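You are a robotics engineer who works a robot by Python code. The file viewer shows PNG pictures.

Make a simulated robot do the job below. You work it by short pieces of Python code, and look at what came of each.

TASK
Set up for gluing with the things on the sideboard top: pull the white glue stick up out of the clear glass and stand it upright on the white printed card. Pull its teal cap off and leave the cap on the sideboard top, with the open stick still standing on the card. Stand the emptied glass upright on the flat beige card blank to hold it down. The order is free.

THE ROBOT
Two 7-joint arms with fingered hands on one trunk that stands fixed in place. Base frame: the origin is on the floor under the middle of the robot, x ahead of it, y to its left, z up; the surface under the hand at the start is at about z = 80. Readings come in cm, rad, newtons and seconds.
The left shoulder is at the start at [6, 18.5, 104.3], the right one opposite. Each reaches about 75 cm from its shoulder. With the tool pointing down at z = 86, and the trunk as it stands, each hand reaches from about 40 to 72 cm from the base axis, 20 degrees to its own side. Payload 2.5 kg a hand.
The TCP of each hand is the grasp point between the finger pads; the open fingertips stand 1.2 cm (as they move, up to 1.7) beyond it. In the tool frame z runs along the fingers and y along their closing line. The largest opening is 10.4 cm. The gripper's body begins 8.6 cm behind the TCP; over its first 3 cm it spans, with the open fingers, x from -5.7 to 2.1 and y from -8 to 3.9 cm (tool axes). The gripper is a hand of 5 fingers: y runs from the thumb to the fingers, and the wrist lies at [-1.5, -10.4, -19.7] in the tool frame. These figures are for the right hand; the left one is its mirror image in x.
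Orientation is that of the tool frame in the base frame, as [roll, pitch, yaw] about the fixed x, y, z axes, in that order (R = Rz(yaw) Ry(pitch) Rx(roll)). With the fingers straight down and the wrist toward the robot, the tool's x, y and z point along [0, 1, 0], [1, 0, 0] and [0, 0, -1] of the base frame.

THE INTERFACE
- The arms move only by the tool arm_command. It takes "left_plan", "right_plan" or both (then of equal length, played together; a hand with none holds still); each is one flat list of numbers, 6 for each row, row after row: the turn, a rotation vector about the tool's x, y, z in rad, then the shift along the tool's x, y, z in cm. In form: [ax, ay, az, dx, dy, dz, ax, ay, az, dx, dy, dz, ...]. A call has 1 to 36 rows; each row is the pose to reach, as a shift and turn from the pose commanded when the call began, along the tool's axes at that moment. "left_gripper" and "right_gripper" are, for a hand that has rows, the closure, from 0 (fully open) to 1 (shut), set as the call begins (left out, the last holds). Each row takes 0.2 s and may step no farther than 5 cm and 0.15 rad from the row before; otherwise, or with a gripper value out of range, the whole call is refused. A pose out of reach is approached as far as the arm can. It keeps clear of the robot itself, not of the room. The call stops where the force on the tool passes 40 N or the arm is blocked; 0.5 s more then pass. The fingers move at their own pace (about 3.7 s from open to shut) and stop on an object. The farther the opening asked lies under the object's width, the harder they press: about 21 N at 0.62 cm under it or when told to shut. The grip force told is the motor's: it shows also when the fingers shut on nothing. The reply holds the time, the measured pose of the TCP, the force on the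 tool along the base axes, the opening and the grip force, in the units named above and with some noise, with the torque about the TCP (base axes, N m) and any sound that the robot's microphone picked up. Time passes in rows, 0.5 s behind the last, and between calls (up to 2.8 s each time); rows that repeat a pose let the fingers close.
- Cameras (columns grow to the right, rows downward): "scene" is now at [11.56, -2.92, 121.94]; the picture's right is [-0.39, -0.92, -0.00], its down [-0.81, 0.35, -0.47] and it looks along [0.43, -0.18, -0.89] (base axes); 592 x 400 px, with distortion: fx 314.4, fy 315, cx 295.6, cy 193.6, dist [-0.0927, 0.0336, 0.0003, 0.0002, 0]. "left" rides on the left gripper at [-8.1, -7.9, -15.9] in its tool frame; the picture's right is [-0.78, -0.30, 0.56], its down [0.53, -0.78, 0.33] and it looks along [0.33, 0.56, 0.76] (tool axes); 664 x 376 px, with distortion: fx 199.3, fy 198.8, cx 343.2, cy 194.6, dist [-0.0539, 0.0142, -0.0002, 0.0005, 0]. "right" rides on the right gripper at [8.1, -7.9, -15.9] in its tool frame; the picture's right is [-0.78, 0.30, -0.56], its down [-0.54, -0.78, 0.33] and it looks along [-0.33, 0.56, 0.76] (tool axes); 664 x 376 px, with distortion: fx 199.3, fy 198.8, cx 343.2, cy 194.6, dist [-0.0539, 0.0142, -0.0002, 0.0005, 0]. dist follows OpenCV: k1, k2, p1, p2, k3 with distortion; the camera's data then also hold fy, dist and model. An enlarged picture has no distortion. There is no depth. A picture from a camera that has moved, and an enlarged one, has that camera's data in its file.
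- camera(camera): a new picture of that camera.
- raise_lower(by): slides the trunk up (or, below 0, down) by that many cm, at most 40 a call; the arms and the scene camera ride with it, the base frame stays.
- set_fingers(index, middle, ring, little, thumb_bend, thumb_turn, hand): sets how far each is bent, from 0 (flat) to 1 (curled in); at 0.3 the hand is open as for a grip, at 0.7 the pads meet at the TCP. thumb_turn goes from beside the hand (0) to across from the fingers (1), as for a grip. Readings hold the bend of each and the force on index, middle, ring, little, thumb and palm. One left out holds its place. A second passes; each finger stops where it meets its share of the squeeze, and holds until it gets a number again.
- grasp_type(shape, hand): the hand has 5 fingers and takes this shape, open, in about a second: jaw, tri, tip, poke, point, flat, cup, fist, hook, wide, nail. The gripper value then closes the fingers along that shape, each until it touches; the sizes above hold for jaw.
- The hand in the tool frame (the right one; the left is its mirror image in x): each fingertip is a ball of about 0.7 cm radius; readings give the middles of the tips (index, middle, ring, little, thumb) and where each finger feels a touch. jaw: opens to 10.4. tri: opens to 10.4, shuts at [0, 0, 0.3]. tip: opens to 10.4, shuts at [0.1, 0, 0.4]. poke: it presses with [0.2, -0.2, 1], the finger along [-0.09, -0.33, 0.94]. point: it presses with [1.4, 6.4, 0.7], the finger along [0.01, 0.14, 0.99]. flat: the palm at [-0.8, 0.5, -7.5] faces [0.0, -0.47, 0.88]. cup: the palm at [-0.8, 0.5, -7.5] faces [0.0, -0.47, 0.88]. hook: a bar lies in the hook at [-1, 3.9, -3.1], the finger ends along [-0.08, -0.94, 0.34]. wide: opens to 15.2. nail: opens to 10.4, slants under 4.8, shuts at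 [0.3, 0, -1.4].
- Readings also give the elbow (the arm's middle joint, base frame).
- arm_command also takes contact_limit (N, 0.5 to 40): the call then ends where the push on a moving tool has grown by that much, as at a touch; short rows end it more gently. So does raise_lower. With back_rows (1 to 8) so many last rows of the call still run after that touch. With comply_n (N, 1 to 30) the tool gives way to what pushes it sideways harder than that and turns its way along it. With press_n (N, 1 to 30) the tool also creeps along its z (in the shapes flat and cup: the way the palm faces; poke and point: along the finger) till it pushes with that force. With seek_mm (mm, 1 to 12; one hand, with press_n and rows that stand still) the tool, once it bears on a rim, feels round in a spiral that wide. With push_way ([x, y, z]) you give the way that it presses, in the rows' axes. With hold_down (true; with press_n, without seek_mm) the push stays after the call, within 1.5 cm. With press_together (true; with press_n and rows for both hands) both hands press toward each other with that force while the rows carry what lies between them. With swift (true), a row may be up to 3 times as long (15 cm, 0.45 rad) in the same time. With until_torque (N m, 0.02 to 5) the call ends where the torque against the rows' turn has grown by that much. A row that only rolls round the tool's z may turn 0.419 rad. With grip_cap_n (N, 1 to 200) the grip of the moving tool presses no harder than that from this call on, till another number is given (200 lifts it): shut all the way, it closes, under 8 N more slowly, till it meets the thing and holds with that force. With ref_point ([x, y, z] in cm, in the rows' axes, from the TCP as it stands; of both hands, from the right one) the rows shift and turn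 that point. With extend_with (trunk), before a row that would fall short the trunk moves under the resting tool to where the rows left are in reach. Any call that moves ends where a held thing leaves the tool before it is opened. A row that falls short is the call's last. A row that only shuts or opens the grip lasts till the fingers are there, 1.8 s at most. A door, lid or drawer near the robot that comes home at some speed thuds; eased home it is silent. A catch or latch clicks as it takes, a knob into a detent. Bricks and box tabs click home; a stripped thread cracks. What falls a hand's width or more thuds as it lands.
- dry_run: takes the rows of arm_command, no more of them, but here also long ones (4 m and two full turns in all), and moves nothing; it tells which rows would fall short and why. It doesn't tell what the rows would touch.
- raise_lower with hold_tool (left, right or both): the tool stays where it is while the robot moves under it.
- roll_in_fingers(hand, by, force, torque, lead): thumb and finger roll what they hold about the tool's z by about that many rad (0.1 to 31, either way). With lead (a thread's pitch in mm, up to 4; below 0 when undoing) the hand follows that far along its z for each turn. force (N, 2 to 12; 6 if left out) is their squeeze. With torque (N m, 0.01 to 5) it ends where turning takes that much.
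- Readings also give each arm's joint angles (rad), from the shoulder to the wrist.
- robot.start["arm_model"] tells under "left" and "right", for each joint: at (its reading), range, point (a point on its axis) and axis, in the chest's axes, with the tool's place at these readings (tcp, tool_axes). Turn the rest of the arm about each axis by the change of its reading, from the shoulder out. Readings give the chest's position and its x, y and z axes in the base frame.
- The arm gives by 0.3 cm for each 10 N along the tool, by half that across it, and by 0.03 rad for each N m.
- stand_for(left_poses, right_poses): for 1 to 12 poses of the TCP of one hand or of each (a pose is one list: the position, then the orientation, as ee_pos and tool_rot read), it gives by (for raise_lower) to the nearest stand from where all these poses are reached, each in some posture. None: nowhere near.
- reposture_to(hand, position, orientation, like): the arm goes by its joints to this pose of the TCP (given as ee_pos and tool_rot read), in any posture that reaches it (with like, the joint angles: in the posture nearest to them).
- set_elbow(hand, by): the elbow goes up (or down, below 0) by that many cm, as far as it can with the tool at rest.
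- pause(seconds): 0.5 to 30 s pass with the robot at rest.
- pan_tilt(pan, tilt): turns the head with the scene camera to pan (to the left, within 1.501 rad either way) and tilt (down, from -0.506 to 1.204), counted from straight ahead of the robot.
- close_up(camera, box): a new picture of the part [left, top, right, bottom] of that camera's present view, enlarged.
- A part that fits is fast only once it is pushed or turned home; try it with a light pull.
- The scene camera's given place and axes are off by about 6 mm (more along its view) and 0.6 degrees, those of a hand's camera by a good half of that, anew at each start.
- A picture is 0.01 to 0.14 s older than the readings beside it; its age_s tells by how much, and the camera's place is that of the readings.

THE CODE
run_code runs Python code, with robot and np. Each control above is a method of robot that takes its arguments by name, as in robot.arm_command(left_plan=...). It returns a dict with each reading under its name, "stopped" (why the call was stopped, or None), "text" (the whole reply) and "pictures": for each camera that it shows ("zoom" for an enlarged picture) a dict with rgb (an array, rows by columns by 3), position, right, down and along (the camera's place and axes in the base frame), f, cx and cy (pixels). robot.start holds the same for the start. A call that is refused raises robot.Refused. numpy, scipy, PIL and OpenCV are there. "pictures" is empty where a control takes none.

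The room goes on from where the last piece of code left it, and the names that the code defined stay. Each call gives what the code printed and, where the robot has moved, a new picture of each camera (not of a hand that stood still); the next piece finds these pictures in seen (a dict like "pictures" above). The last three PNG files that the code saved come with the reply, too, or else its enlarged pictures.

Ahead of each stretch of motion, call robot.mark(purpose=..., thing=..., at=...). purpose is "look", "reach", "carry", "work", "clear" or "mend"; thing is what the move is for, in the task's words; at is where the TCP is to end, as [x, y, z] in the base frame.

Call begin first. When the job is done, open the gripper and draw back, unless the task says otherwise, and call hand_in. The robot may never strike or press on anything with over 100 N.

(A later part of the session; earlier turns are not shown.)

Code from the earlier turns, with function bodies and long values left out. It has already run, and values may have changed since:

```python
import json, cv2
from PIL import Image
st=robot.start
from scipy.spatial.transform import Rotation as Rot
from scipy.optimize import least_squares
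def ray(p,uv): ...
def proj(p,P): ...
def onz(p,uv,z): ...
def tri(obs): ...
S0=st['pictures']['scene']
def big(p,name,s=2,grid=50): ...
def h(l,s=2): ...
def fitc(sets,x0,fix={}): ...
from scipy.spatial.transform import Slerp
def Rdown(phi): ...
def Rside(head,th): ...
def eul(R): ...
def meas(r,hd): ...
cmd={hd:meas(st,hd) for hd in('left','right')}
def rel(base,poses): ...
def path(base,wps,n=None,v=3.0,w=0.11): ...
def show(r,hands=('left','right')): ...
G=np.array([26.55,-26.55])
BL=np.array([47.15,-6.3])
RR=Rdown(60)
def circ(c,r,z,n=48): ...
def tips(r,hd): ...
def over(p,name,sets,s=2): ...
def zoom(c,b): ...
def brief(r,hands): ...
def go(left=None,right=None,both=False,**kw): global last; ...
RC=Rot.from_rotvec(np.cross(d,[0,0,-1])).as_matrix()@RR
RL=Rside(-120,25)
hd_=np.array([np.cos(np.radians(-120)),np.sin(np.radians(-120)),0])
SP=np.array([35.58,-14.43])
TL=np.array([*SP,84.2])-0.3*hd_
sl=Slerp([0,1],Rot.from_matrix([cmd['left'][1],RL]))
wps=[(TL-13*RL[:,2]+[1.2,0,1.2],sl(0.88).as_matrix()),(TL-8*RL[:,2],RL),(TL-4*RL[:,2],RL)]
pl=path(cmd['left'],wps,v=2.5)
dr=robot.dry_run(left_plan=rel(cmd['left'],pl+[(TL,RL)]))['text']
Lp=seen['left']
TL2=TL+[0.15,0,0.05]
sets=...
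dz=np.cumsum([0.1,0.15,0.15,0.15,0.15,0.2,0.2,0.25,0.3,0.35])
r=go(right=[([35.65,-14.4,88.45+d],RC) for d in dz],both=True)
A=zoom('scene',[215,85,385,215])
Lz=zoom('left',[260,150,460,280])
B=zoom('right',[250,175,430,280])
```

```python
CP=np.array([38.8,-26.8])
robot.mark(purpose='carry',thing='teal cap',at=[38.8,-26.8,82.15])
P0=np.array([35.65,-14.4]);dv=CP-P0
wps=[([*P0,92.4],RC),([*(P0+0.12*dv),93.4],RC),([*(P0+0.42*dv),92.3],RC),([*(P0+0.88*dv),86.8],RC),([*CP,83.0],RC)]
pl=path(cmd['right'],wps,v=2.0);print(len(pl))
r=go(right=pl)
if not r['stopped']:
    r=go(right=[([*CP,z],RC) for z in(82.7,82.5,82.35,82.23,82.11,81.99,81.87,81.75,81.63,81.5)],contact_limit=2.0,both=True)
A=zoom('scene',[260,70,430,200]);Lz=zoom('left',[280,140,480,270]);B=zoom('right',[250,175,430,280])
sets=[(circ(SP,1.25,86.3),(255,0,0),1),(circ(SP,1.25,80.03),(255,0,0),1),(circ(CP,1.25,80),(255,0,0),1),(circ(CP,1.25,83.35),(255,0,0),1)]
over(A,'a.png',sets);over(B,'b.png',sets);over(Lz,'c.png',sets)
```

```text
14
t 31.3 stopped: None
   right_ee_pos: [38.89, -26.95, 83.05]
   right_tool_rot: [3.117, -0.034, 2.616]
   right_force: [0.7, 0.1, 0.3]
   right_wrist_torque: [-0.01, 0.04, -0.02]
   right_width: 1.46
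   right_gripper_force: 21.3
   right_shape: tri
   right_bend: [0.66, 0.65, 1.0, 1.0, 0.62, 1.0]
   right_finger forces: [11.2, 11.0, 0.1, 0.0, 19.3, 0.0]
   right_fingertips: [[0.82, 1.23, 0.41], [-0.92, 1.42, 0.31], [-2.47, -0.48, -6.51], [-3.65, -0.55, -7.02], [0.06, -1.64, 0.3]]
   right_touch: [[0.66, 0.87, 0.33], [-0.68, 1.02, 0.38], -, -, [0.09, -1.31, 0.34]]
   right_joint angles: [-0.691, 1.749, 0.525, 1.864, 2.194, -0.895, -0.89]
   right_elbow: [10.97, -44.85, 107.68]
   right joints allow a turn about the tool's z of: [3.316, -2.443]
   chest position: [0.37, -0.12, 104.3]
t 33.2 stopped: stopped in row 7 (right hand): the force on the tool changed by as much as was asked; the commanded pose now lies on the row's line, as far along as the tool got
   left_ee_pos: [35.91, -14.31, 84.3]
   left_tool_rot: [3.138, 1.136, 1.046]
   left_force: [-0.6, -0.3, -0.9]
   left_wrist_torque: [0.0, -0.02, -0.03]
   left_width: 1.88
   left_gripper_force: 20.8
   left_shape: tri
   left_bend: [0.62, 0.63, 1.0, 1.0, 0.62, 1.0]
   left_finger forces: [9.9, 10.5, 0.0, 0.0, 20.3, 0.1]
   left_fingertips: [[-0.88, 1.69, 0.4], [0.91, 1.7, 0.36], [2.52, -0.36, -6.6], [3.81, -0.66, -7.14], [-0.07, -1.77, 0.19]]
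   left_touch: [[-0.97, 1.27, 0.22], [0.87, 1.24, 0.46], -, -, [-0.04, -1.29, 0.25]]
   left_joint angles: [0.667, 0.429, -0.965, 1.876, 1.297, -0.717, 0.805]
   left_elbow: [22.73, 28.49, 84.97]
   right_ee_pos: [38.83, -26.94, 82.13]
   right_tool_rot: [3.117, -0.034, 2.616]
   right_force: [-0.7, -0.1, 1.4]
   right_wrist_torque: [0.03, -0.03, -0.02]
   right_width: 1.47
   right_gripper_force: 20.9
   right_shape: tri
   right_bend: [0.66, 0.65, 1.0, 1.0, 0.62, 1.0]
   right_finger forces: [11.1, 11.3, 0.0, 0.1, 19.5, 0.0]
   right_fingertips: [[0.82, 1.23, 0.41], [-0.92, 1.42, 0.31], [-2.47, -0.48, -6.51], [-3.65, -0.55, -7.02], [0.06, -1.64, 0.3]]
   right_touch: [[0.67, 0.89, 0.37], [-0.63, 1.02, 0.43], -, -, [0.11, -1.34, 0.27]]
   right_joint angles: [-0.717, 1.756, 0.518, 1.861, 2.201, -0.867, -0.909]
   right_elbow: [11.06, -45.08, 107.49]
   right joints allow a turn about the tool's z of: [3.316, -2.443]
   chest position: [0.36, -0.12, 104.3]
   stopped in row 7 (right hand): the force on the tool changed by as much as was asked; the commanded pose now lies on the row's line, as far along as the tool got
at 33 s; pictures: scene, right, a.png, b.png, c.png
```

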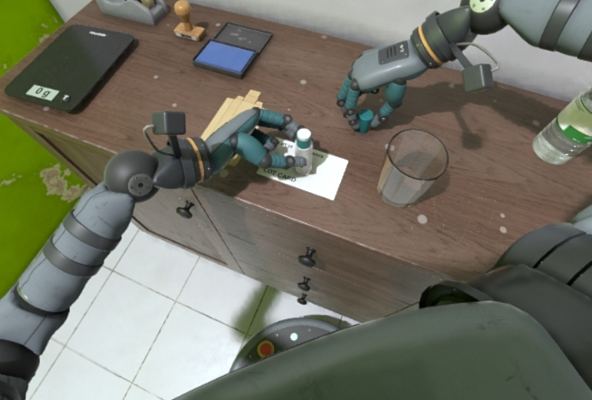

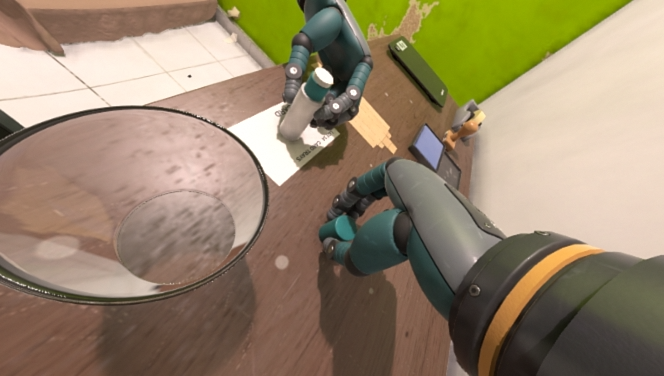

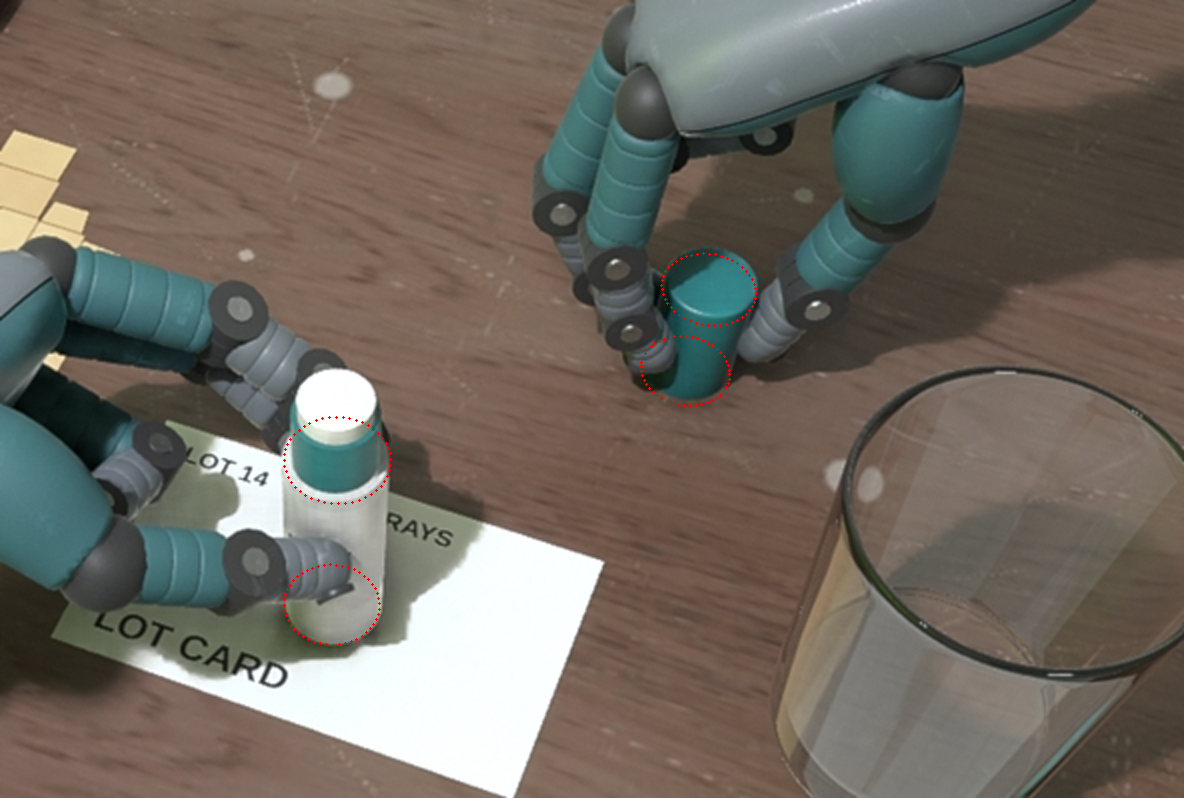

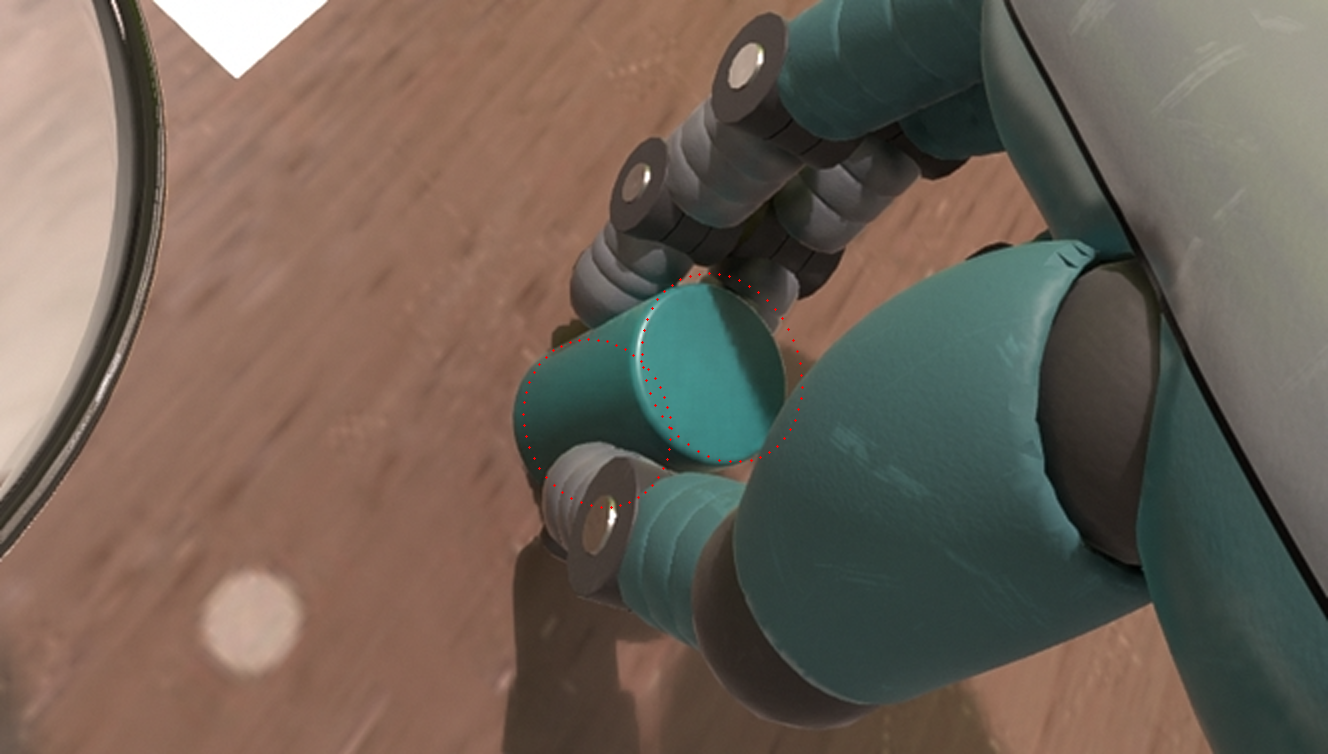

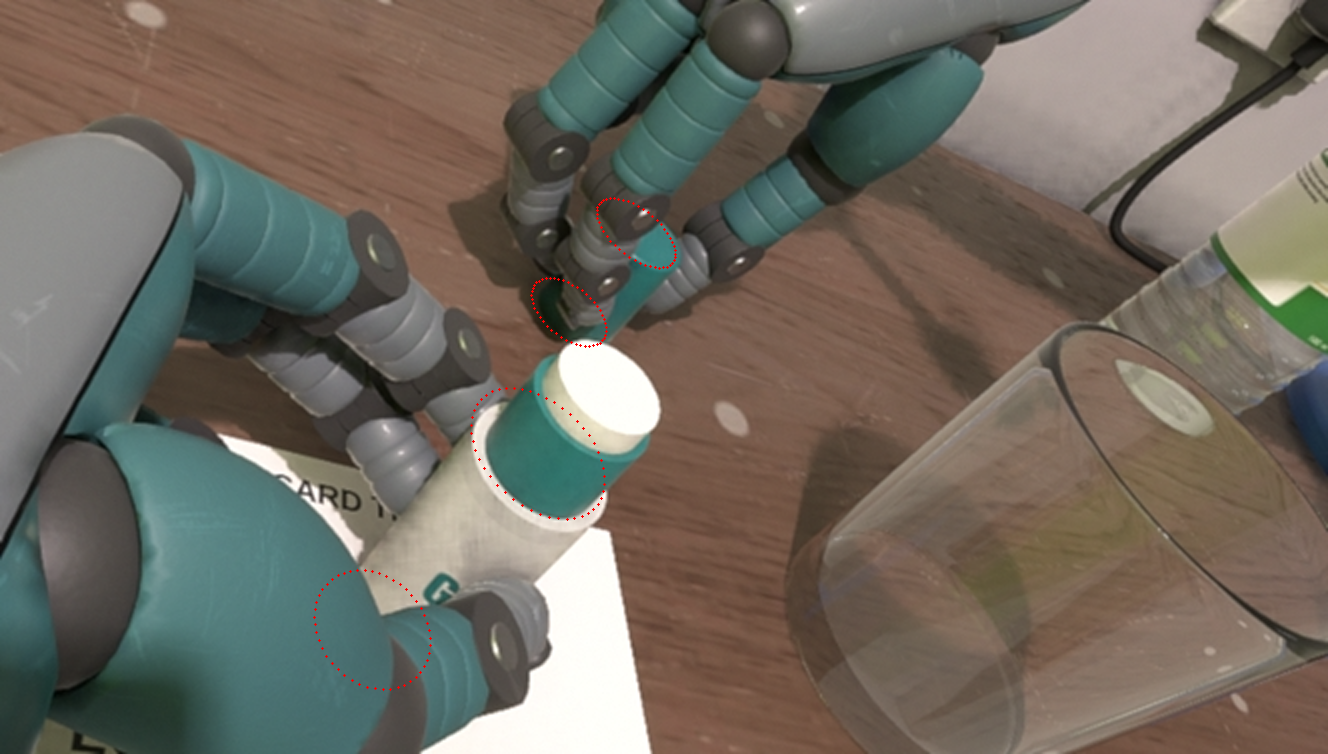

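```python
cmd['right']=(np.array([38.83,-26.92,82.12]),RC)
LE=np.array([46,10,96.])
robot.mark(purpose='clear',thing='teal cap and open glue stick',at=[38.8,-26.9,82.1])
r=go(left=[cmd['left']],right=[cmd['right']],left_gripper=0.55,right_gripper=0.6)
A=zoom('scene',[260,70,430,200]);over(A,'a.png',sets)
```

```text
t 34.9 stopped: None
   left_ee_pos: [35.91, -14.31, 84.31]
   left_tool_rot: [3.138, 1.136, 1.046]
   left_force: [0.2, 0.2, -0.2]
   left_mean force: [-0.01, 0.19, -0.08]
   left_wrist_torque: [0.0, -0.03, 0.03]
   left_width: 4.66
   left_gripper_force: 0.0
   left_shape: tri
   left_bend: [0.52, 0.52, 0.95, 0.97, 0.51, 1.0]
   left_finger forces: [0.0, 0.0, 0.1, 0.0, 0.0, 0.0]
   left_fingertips: [[-0.91, 3.03, 0.43], [0.86, 3.11, 0.46], [2.46, -0.73, -5.54], [3.7, -0.75, -6.3], [-0.04, -3.09, 0.33]]
   left_joint angles: [0.667, 0.429, -0.965, 1.876, 1.297, -0.717, 0.805]
   left_elbow: [22.73, 28.49, 84.97]
   right_ee_pos: [38.83, -26.94, 82.12]
   right_tool_rot: [3.117, -0.034, 2.616]
   right_force: [-0.3, 0.5, 0.2]
   right_mean force: [-0.07, -0.05, 0.24]
   right_wrist_torque: [-0.04, 0.01, 0.01]
   right_width: 4.2
   right_gripper_force: 0.0
   right_shape: tri
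   right_bend: [0.54, 0.54, 0.96, 0.97, 0.53, 1.0]
   right_finger forces: [0.1, 0.1, 0.1, 0.1, 0.0, 0.1]
   right_fingertips: [[0.81, 2.8, 0.4], [-0.9, 2.81, 0.32], [-2.52, -0.69, -5.68], [-3.58, -0.88, -6.24], [-0.06, -3.0, 0.37]]
   right_joint angles: [-0.717, 1.756, 0.518, 1.861, 2.201, -0.866, -0.909]
   right_elbow: [11.06, -45.08, 107.49]
   left joints allow a turn about the tool's z of: [2.094, -2.793]
   right joints allow a turn about the tool's z of: [3.316, -2.443]
   chest position: [0.37, -0.12, 104.3]
at 35 s; pictures: scene, right, left, a.png
```

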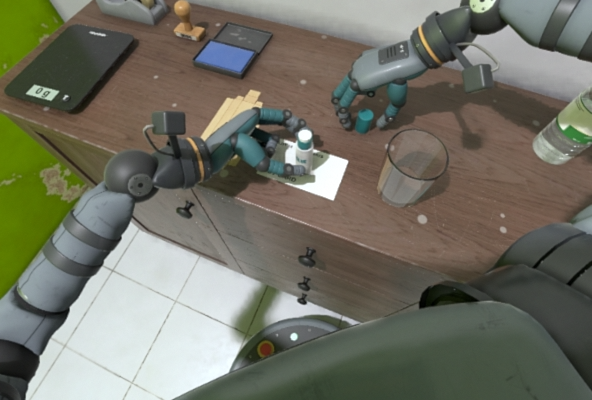

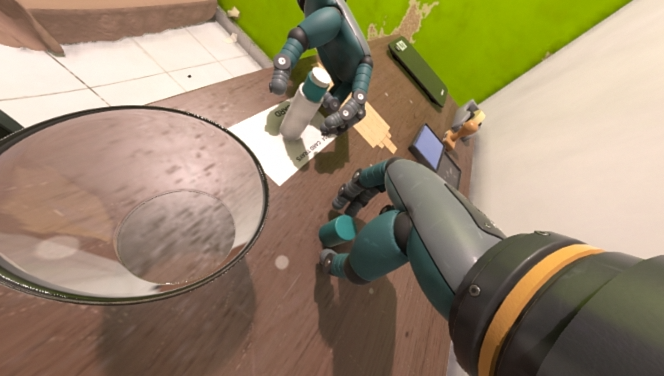

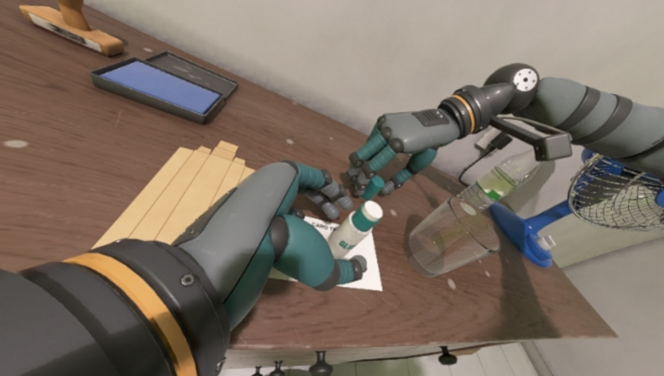

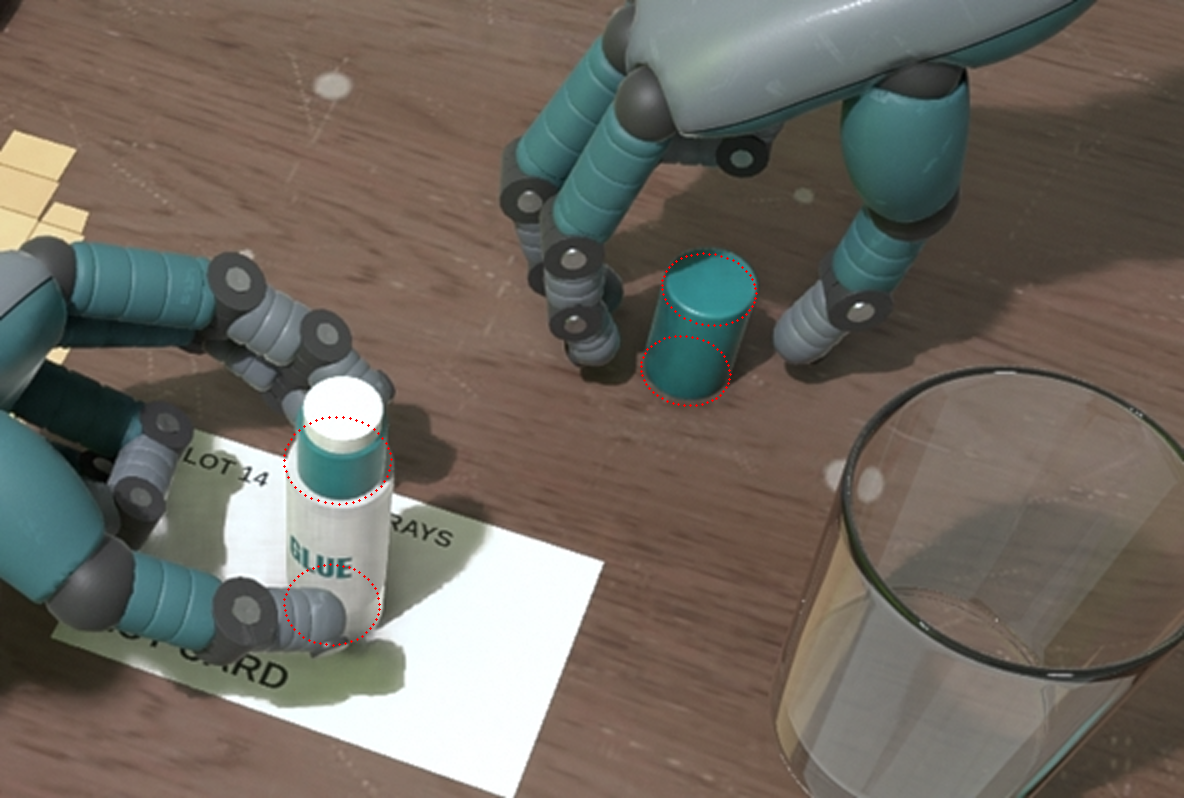

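```python
RG=Rdown(68)
P0=cmd['right'][0][:2];dv=G-P0
wr=[([*P0,87.5],RC),([*(P0+0.15*dv),92.2],Rdown(61)),([*(P0+0.55*dv),93.8],Rdown(65)),([*(P0+0.95*dv),93.0],RG),([*G,91.3],RG)]
pL=cmd['left'][0]
wl=[(pL-7*RL[:,2],RL),(LE,RL)]
n=16
pr=path(cmd['right'],wr,n=n);pl=path(cmd['left'],wl,n=n)
dr=robot.dry_run(left_plan=rel(cmd['left'],pl),right_plan=rel(cmd['right'],pr))['text'];print(dr)
if 'every row is in reach' in dr:
    robot.mark(purpose='reach',thing='clear glass',at=[26.55,-26.55,87.7])
    r=go(left=pl,right=pr,left_gripper=0.0,right_gripper=0.0)
    A=zoom('scene',[340,90,520,225]);B=zoom('right',[230,165,450,315])
    sets=[(circ(G,4.0,88.97),(255,255,0),1),(tips(last,'right'),(255,0,255),3)]
    over(A,'a.png',sets);over(B,'b.png',sets)
```

```text
every row is in reach
left fingertips at the last pose, as now bent (base frame): [[48.1, 7.9, 96.6], [48.6, 8.5, 95.0], [48.3, 15.7, 96.1], [48.8, 16.7, 95.3], [43.0, 11.4, 95.8]]
right fingertips at the last pose, as now bent (base frame): [[26.8, -23.6, 90.9], [28.4, -24.2, 90.9], [28.6, -28.1, 97.0], [29.5, -28.7, 97.6], [25.4, -29.2, 91.0]]
t 38.6 stopped: None
   left_ee_pos: [45.88, 10.06, 96.05]
   left_tool_rot: [3.138, 1.136, 1.046]
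   left_force: [0.1, 0.2, -0.8]
   left_wrist_torque: [-0.01, 0.02, 0.01]
   left_width: 9.72
   left_gripper_force: 0.0
   left_shape: tri
   left_bend: [0.3, 0.3, 0.95, 0.97, 0.33, 0.97]
   left_finger forces: [0.0, 0.0, 0.1, 0.1, 0.1, 0.0]
   left_fingertips: [[-0.93, 5.77, 0.26], [0.89, 5.9, 0.46], [2.44, -0.66, -5.51], [3.55, -0.75, -6.18], [-0.03, -5.93, 0.21]]
   left_joint angles: [0.911, 0.78, -0.518, 1.459, 2.051, -1.318, 0.311]
   left_elbow: [22.8, 36.81, 93.24]
   right_ee_pos: [26.46, -26.5, 91.29]
   right_tool_rot: [3.137, -0.004, 2.753]
   right_force: [0.6, 0.1, 0.7]
   right_wrist_torque: [-0.03, -0.03, -0.01]
   right_width: 9.75
   right_gripper_force: 0.0
   right_shape: tri
   right_bend: [0.31, 0.3, 0.95, 0.96, 0.33, 0.98]
   right_finger forces: [0.0, 0.0, 0.0, 0.1, 0.0, 0.0]
   right_fingertips: [[0.88, 5.79, 0.32], [-0.89, 5.95, 0.4], [-2.54, -0.64, -5.64], [-3.75, -0.9, -6.16], [0.05, -5.95, 0.21]]
   right_joint angles: [-0.291, 1.187, 0.873, 2.248, 2.021, -1.696, -0.55]
   right_elbow: [4.75, -43.91, 95.21]
   left joints allow a turn about the tool's z of: [1.222, -1.92]
   right joints allow a turn about the tool's z of: [0.524, -2.967]
   chest position: [0.22, -0.2, 104.29]
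at 39 s; pictures: scene, right, left, a.png, b.png
```

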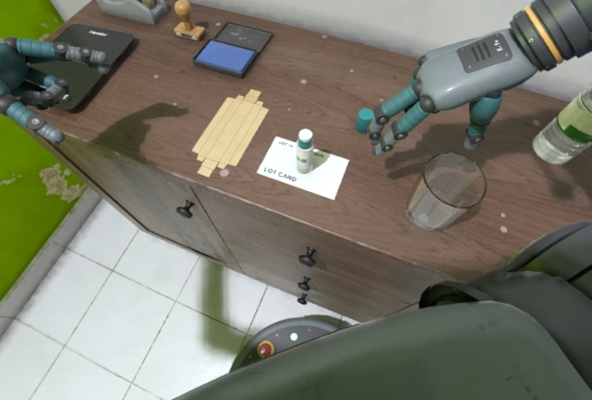

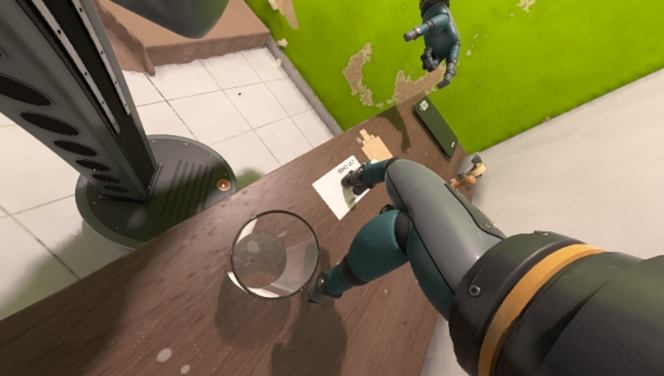

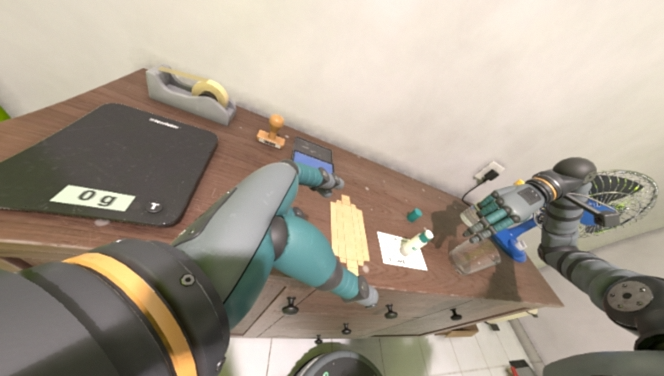

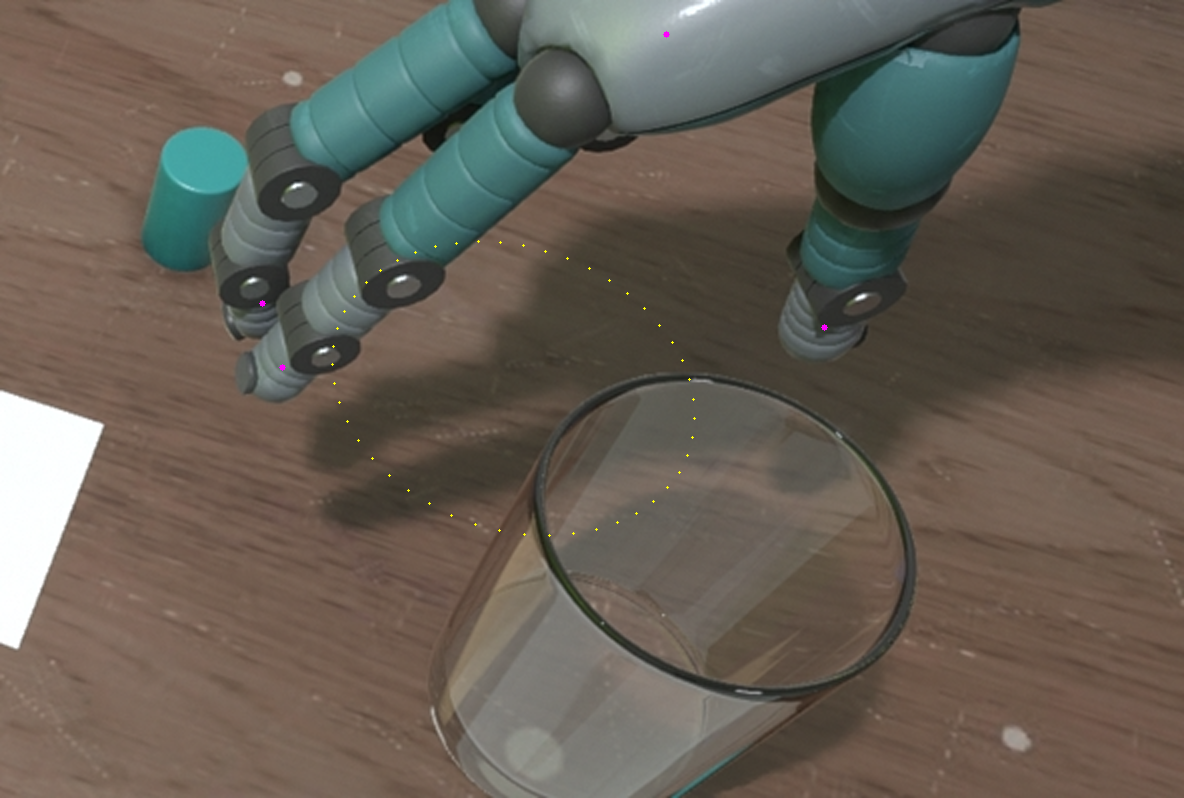

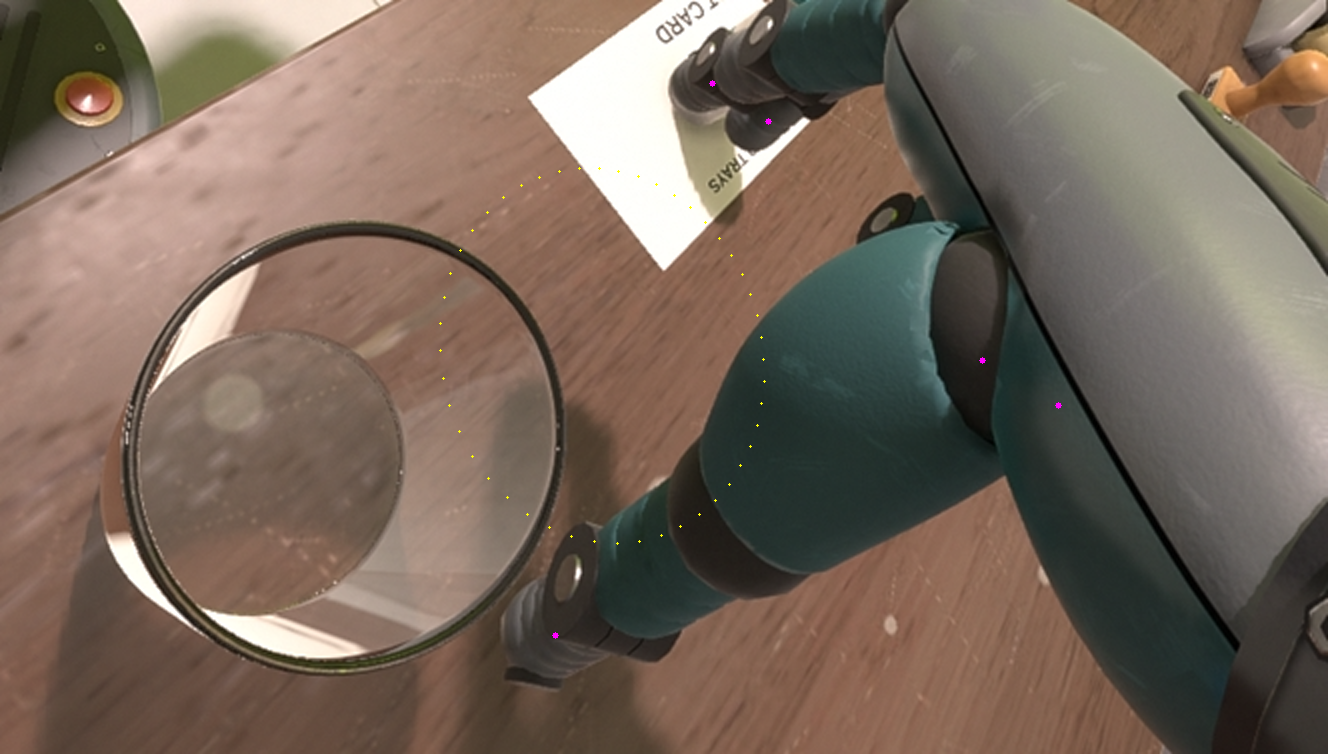

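```python
for p,R in pr:
    th=p+R@[0,-5.9,0.2];ix=p+R@[0.9,5.8,0.3]
    print(p,'thumb d,z',round(np.linalg.norm(th[:2]-G),1),round(th[2],1),'index',round(np.linalg.norm(ix[:2]-G),1))
rimS=h([(680,373),(600,392),(548,440),(533,500),(555,580),(620,650),(700,690),(780,700),(860,672),(908,615),(916,560),(890,480),(830,420),(760,385)])
rimR=h([(350,221),(260,242),(175,315),(125,420),(125,510),(165,600),(240,657),(340,675),(440,645),(525,565),(566,440),(545,335),(490,265),(420,230)])
print(fitc([(A,rimS),(B,rimR)],[21,-28,89,4]))
print(fitc([(A,rimS)],[21,-28,89,4],{2:88.97}),fitc([(B,rimR)],[21,-28,89,4],{2:88.97}))
print(fitc([(A,rimS)],[21,-28,89,4],{2:88.7}),fitc([(B,rimR)],[21,-28,89,4],{2:88.7}))
pR,RRm=meas(last,'right')
def ontool(p,uv,x):
    o,d=ray(p,uv);o=RRm.T@(o-pR);d=RRm.T@d;return o+d*(x-o[0])/d[0]
print('thumb IP',RRm.T@(tri([(A,h([(862,304)])[0]),(B,h([(568,576)])[0])])[0]-pR))
print('index DIP',RRm.T@(tri([(A,h([(324,355)])[0]),(B,h([(706,52)])[0])])[0]-pR))
Lz=zoom('left',[380,170,560,300])
S1=robot.camera(camera='scene')['pictures']['scene']
Image.fromarray(cv2.resize(np.vstack([S0['rgb'],S1['rgb']]),None,fx=1.6,fy=1.6)).save('d.png');big(Lz,'c.png')
```

```text
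[ 38.83  -26.92   82.402] thumb d,z 10.8 82.1 index 15.3
[ 38.83  -26.92   83.243] thumb d,z 10.8 82.9 index 15.3
[ 38.83  -26.92   84.624] thumb d,z 10.8 84.3 index 15.3
[ 38.83  -26.92   86.357] thumb d,z 10.8 86.0 index 15.3
[ 38.795 -26.919  88.073] thumb d,z 10.8 87.7 index 15.2
[ 38.325 -26.905  89.948] thumb d,z 10.4 89.7 index 14.8
[ 37.506 -26.88   91.586] thumb d,z 9.8 91.4 index 14.0
[ 36.499 -26.85   92.552] thumb d,z 9.0 92.4 index 13.0
[ 34.895 -26.801  93.275] thumb d,z 7.9 93.1 index 11.5
[ 33.009 -26.745  93.73 ] thumb d,z 6.8 93.5 index 9.8
[ 31.202 -26.69   93.776] thumb d,z 5.9 93.6 index 8.3
[ 29.206 -26.63   93.576] thumb d,z 5.5 93.4 index 7.0
[ 27.552 -26.58   93.189] thumb d,z 5.6 93.0 index 6.2
[ 26.857 -26.559  92.527] thumb d,z 5.8 92.3 index 5.9
[ 26.604 -26.552  91.62 ] thumb d,z 5.9 91.4 index 5.9
[ 26.55 -26.55  91.3 ] thumb d,z 5.9 91.1 index 5.9
(array([ 21.502, -28.602,  88.914,   3.999]), np.float64(0.151407559631219))
(array([ 21.535, -28.567,  88.97 ,   4.049]), np.float64(0.0765856569037906)) (array([ 21.42 , -28.594,  88.97 ,   3.924]), np.float64(0.040200973060102285))
(array([ 21.618, -28.78 ,  88.7  ,   4.082]), np.float64(0.077213064078828)) (array([ 21.501, -28.56 ,  88.7  ,   3.983]), np.float64(0.04079638874818192))
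thumb IP [ 1.112 -5.392 -1.823]
index DIP [ 1.71   5.354 -1.016]
at 41 s; pictures: d.png, c.png
```

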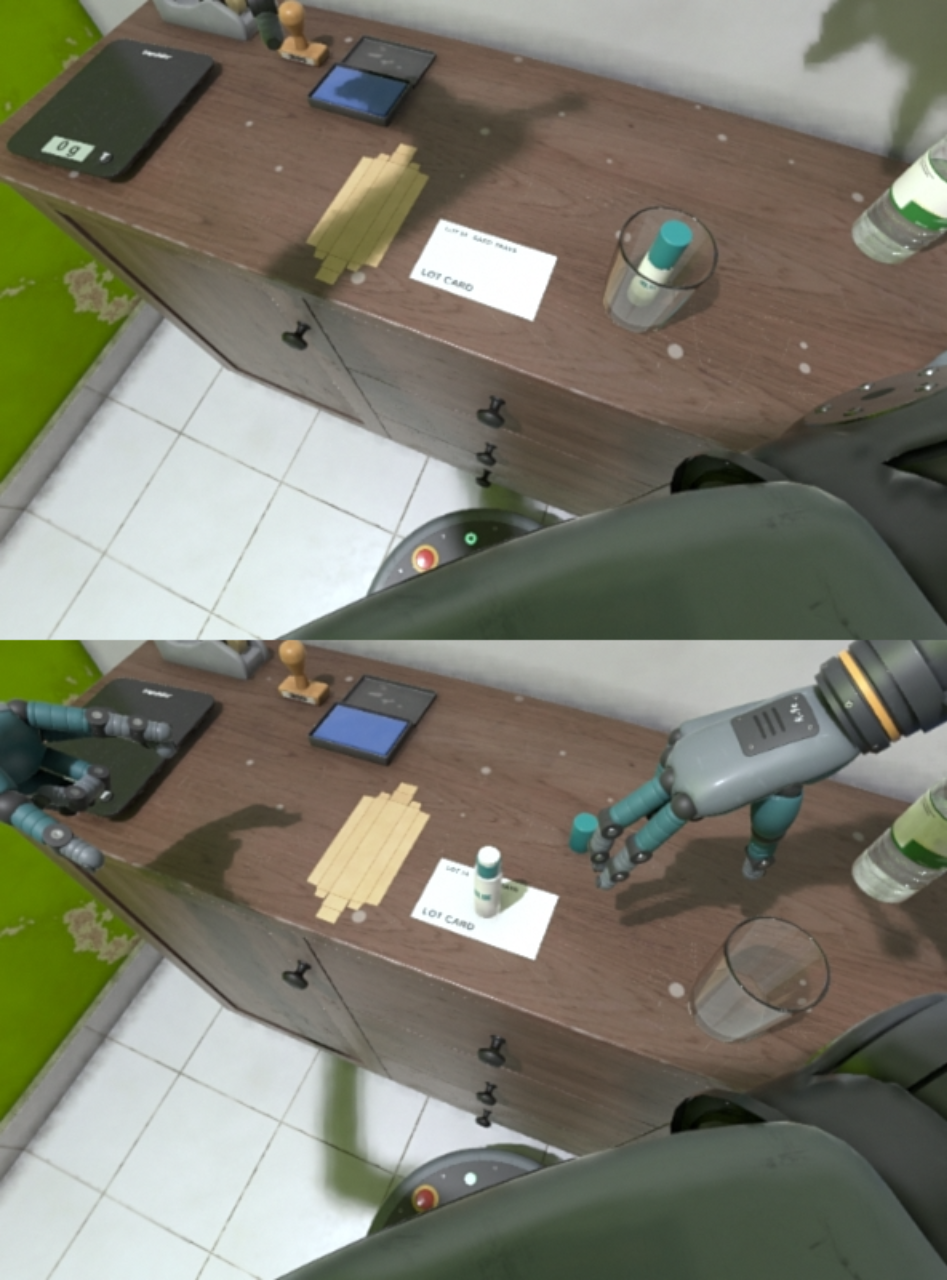

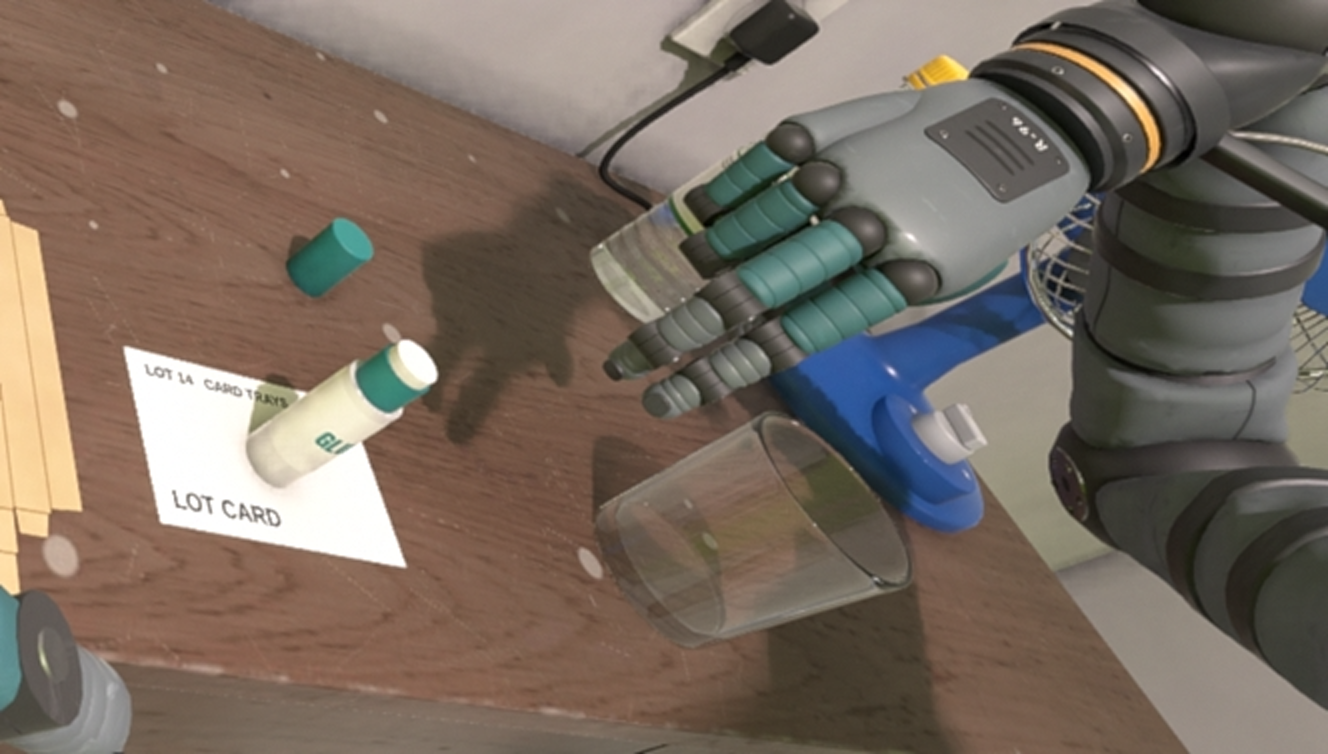

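```python
S2=robot.camera(camera='scene')['pictures']['scene']
A=zoom('scene',[410,155,570,275]);B=zoom('right',[80,190,340,360])
Image.fromarray(cv2.resize(np.hstack([S1['rgb'][120:320,360:],S2['rgb'][120:320,360:]]),None,fx=2.5,fy=2.5)).save('d.png');big(A,'a.png');big(B,'b.png')
```

```text
at 43 s; pictures: d.png, a.png, b.png
```

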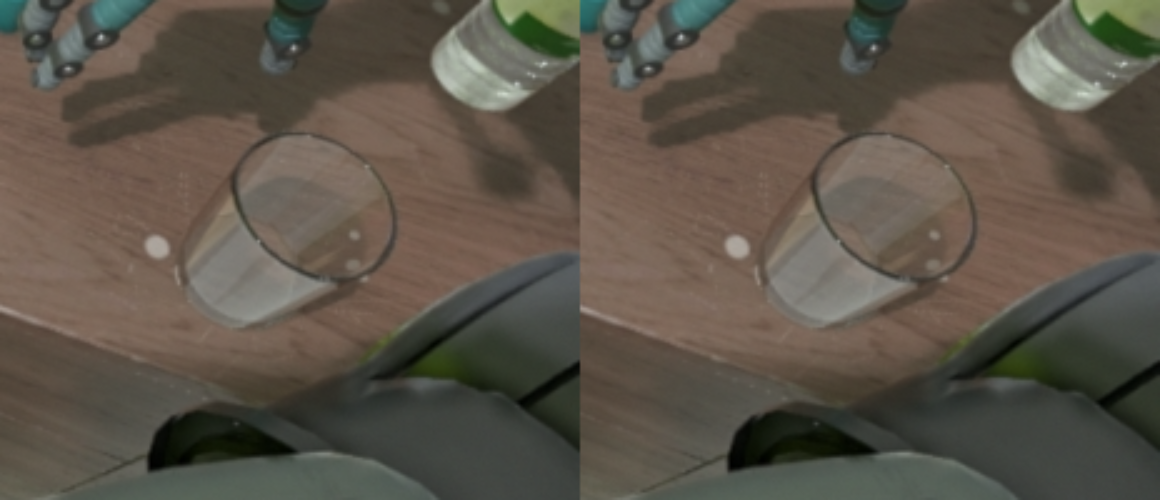

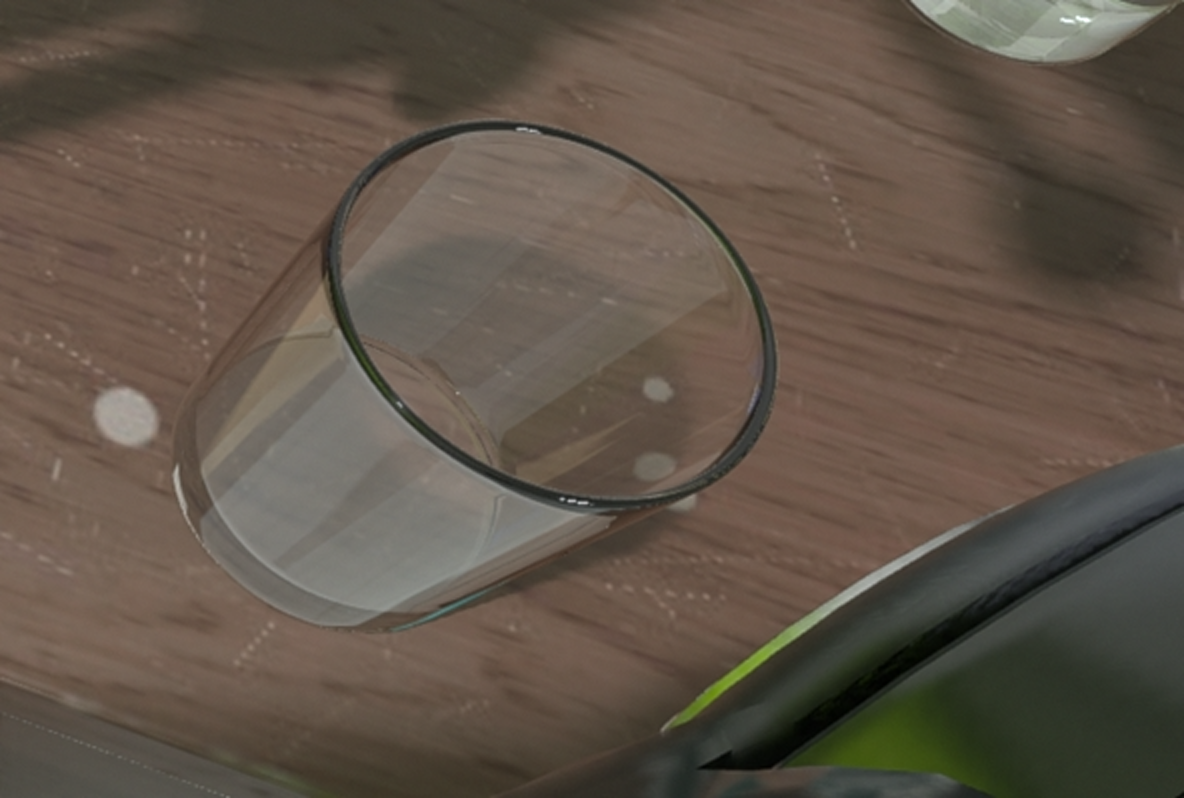

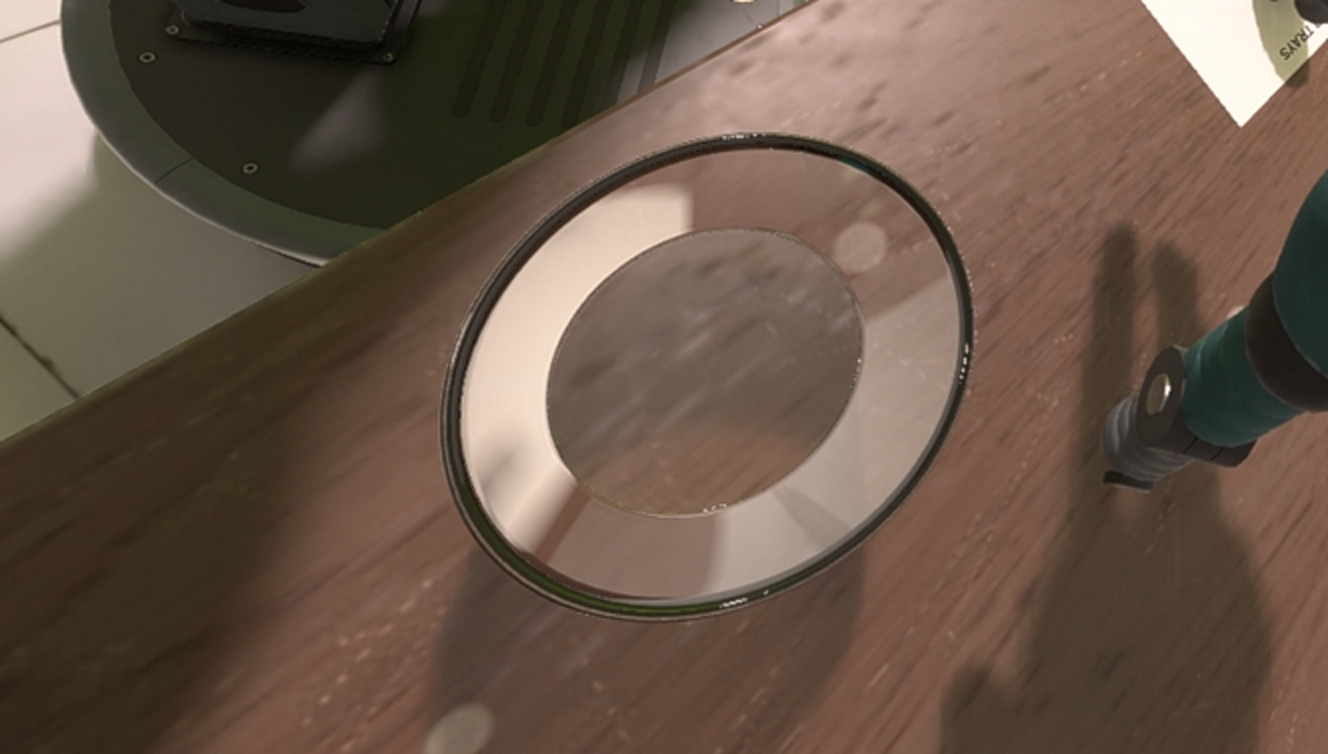

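```python
rimS=h([(505,119),(420,134),(355,182),(326,260),(345,340),(410,425),(500,485),(600,511),(700,491),(760,435),(778,365),(755,275),(690,198),(600,142)])
rimR=h([(755,131),(650,153),(540,222),(465,325),(440,420),(470,530),(550,598),(660,624),(780,596),(890,520),(955,420),(976,325),(940,215),(860,152)])
print(fitc([(A,rimS),(B,rimR)],[17,-30,89,4]))
for z in (88.7,88.97): print(fitc([(A,rimS)],[17,-30,89,4],{2:z}),fitc([(B,rimR)],[17,-30,89,4],{2:z}))
G2=fitc([(A,rimS),(B,rimR)],[17,-30,89,4],{2:88.9})[0][:2];print(G2)
AM=st['arm_model']
def fk(hd,q,r=None):
    r=r or last;m=AM[hd];Cp=np.array(r['chest position']);Ca=np.array(r['chest axes']).T
    R=np.eye(3);t=np.zeros(3);J=[]
    for i in range(7):
        p=np.array(m['point'][i]);J.append(Cp+Ca@(R@p+t))
        Q=Rot.from_rotvec(np.array(m['axis'][i])*(q[i]-m['at'][i])).as_matrix()
        t=t+R@(p-Q@p);R=R@Q
    return Cp+Ca@(R@np.array(m['tcp'])+t),Ca@R@np.array(m['tool_axes']).T,np.array(J)
def ik(hd,p,R,q0):
    rg=np.array(AM[hd]['range']);q0=np.clip(q0,rg[:,0]+1e-3,rg[:,1]-1e-3)
    def res(q):
        a,b,_=fk(hd,q);return np.r_[a-p,20*Rot.from_matrix(b.T@R).as_rotvec(),0.3*(q-q0)]
    s=least_squares(res,q0,bounds=(rg[:,0],rg[:,1]));return s.x,np.linalg.norm(s.fun[:6])
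q0=np.array(last['right_joint angles']);print(fk('right',q0)[0])
for phi in(68,80,90,100,110):
    R=Rdown(phi)
    ps=[([*G2,92],R),([*G2,87.8],R),([*G2,92],R),([24,-25,100],Rdown(phi-10)),([*BL,100],RR),([*BL,87.8],RR)]
    print(phi,robot.dry_run(right_plan=rel(cmd['right'],ps))['text'].split('\n')[0])
    for z in(92,87.8):
        q,e=ik('right',np.array([*G2,z]),R,q0);J=fk('right',q)[2];print('   ',q,round(e,2),'elbow',J[3],'wrist',J[5])
Ls=seen['left']
print('fan hub/bottle top',tri([(Lp,(549,151)),(Lz,h([(937,68)])[0])]))
```

```text
(array([ 17.435, -30.254,  88.939,   3.978]), np.float64(0.10078447587224382))
(array([ 17.486, -30.465,  88.7  ,   4.06 ]), np.float64(0.056448476096658595)) (array([ 17.439, -30.24 ,  88.7  ,   3.975]), np.float64(0.031494775128424024))
(array([ 17.437, -30.239,  88.97 ,   4.027]), np.float64(0.055988537859526843)) (array([ 17.418, -30.249,  88.97 ,   3.917]), np.float64(0.031031223092320648))
[ 17.44 -30.27]
[ 26.087 -26.481  91.624]
68 every row is in reach
    [-0.528  0.939  1.385  2.308  2.2   -2.007 -0.62 ] 0.01 elbow [ -1.029 -41.428  91.762] wrist [ 14.933 -40.517 111.72 ]
    [-0.541  0.794  1.283  2.347  2.048 -2.007 -0.754] 0.01 elbow [ -2.667 -39.098  89.023] wrist [ 14.932 -40.517 107.522]
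80 every row is in reach
    [-0.57   1.007  1.33   2.259  2.254 -2.007 -0.794] 0.01 elbow [ -0.606 -42.347  93.35 ] wrist [ 17.117 -40.814 111.72 ]
    [-0.572  0.876  1.218  2.296  2.102 -2.007 -0.912] 0.01 elbow [ -2.108 -40.429  90.663] wrist [ 17.117 -40.815 107.521]
90 every row is in reach
    [-0.619  1.073  1.295  2.225  2.295 -2.007 -0.943] 0.01 elbow [ -0.174 -43.117  94.919] wrist [ 18.953 -40.708 111.719]
    [-0.602  0.95   1.168  2.262  2.142 -2.007 -1.047] 0.01 elbow [ -1.51  -41.517  92.206] wrist [ 18.953 -40.71  107.521]
100 every row is in reach
    [-0.686  1.144  1.279  2.2    2.333 -2.007 -1.095] 0.01 elbow [  0.358 -43.845  96.695] wrist [ 20.744 -40.285 111.718]
    [-0.637  1.029  1.124  2.236  2.178 -2.007 -1.185] 0.01 elbow [ -0.776 -42.541  93.89 ] wrist [ 20.743 -40.288 107.521]
110 every row is in reach
    [-0.779  1.219  1.292  2.182  2.365 -2.007 -1.252] 0.02 elbow [  1.013 -44.483  98.647] wrist [ 22.434 -39.557 111.716]
    [-0.677  1.111  1.089  2.218  2.207 -2.007 -1.324] 0.01 elbow [  0.103 -43.461  95.684] wrist [ 22.433 -39.562 107.52 ]
fan hub/bottle top (array([ 21.894, -57.643, 100.527]), [0.34, 0.34])
at 45 s; pictures: scene
```

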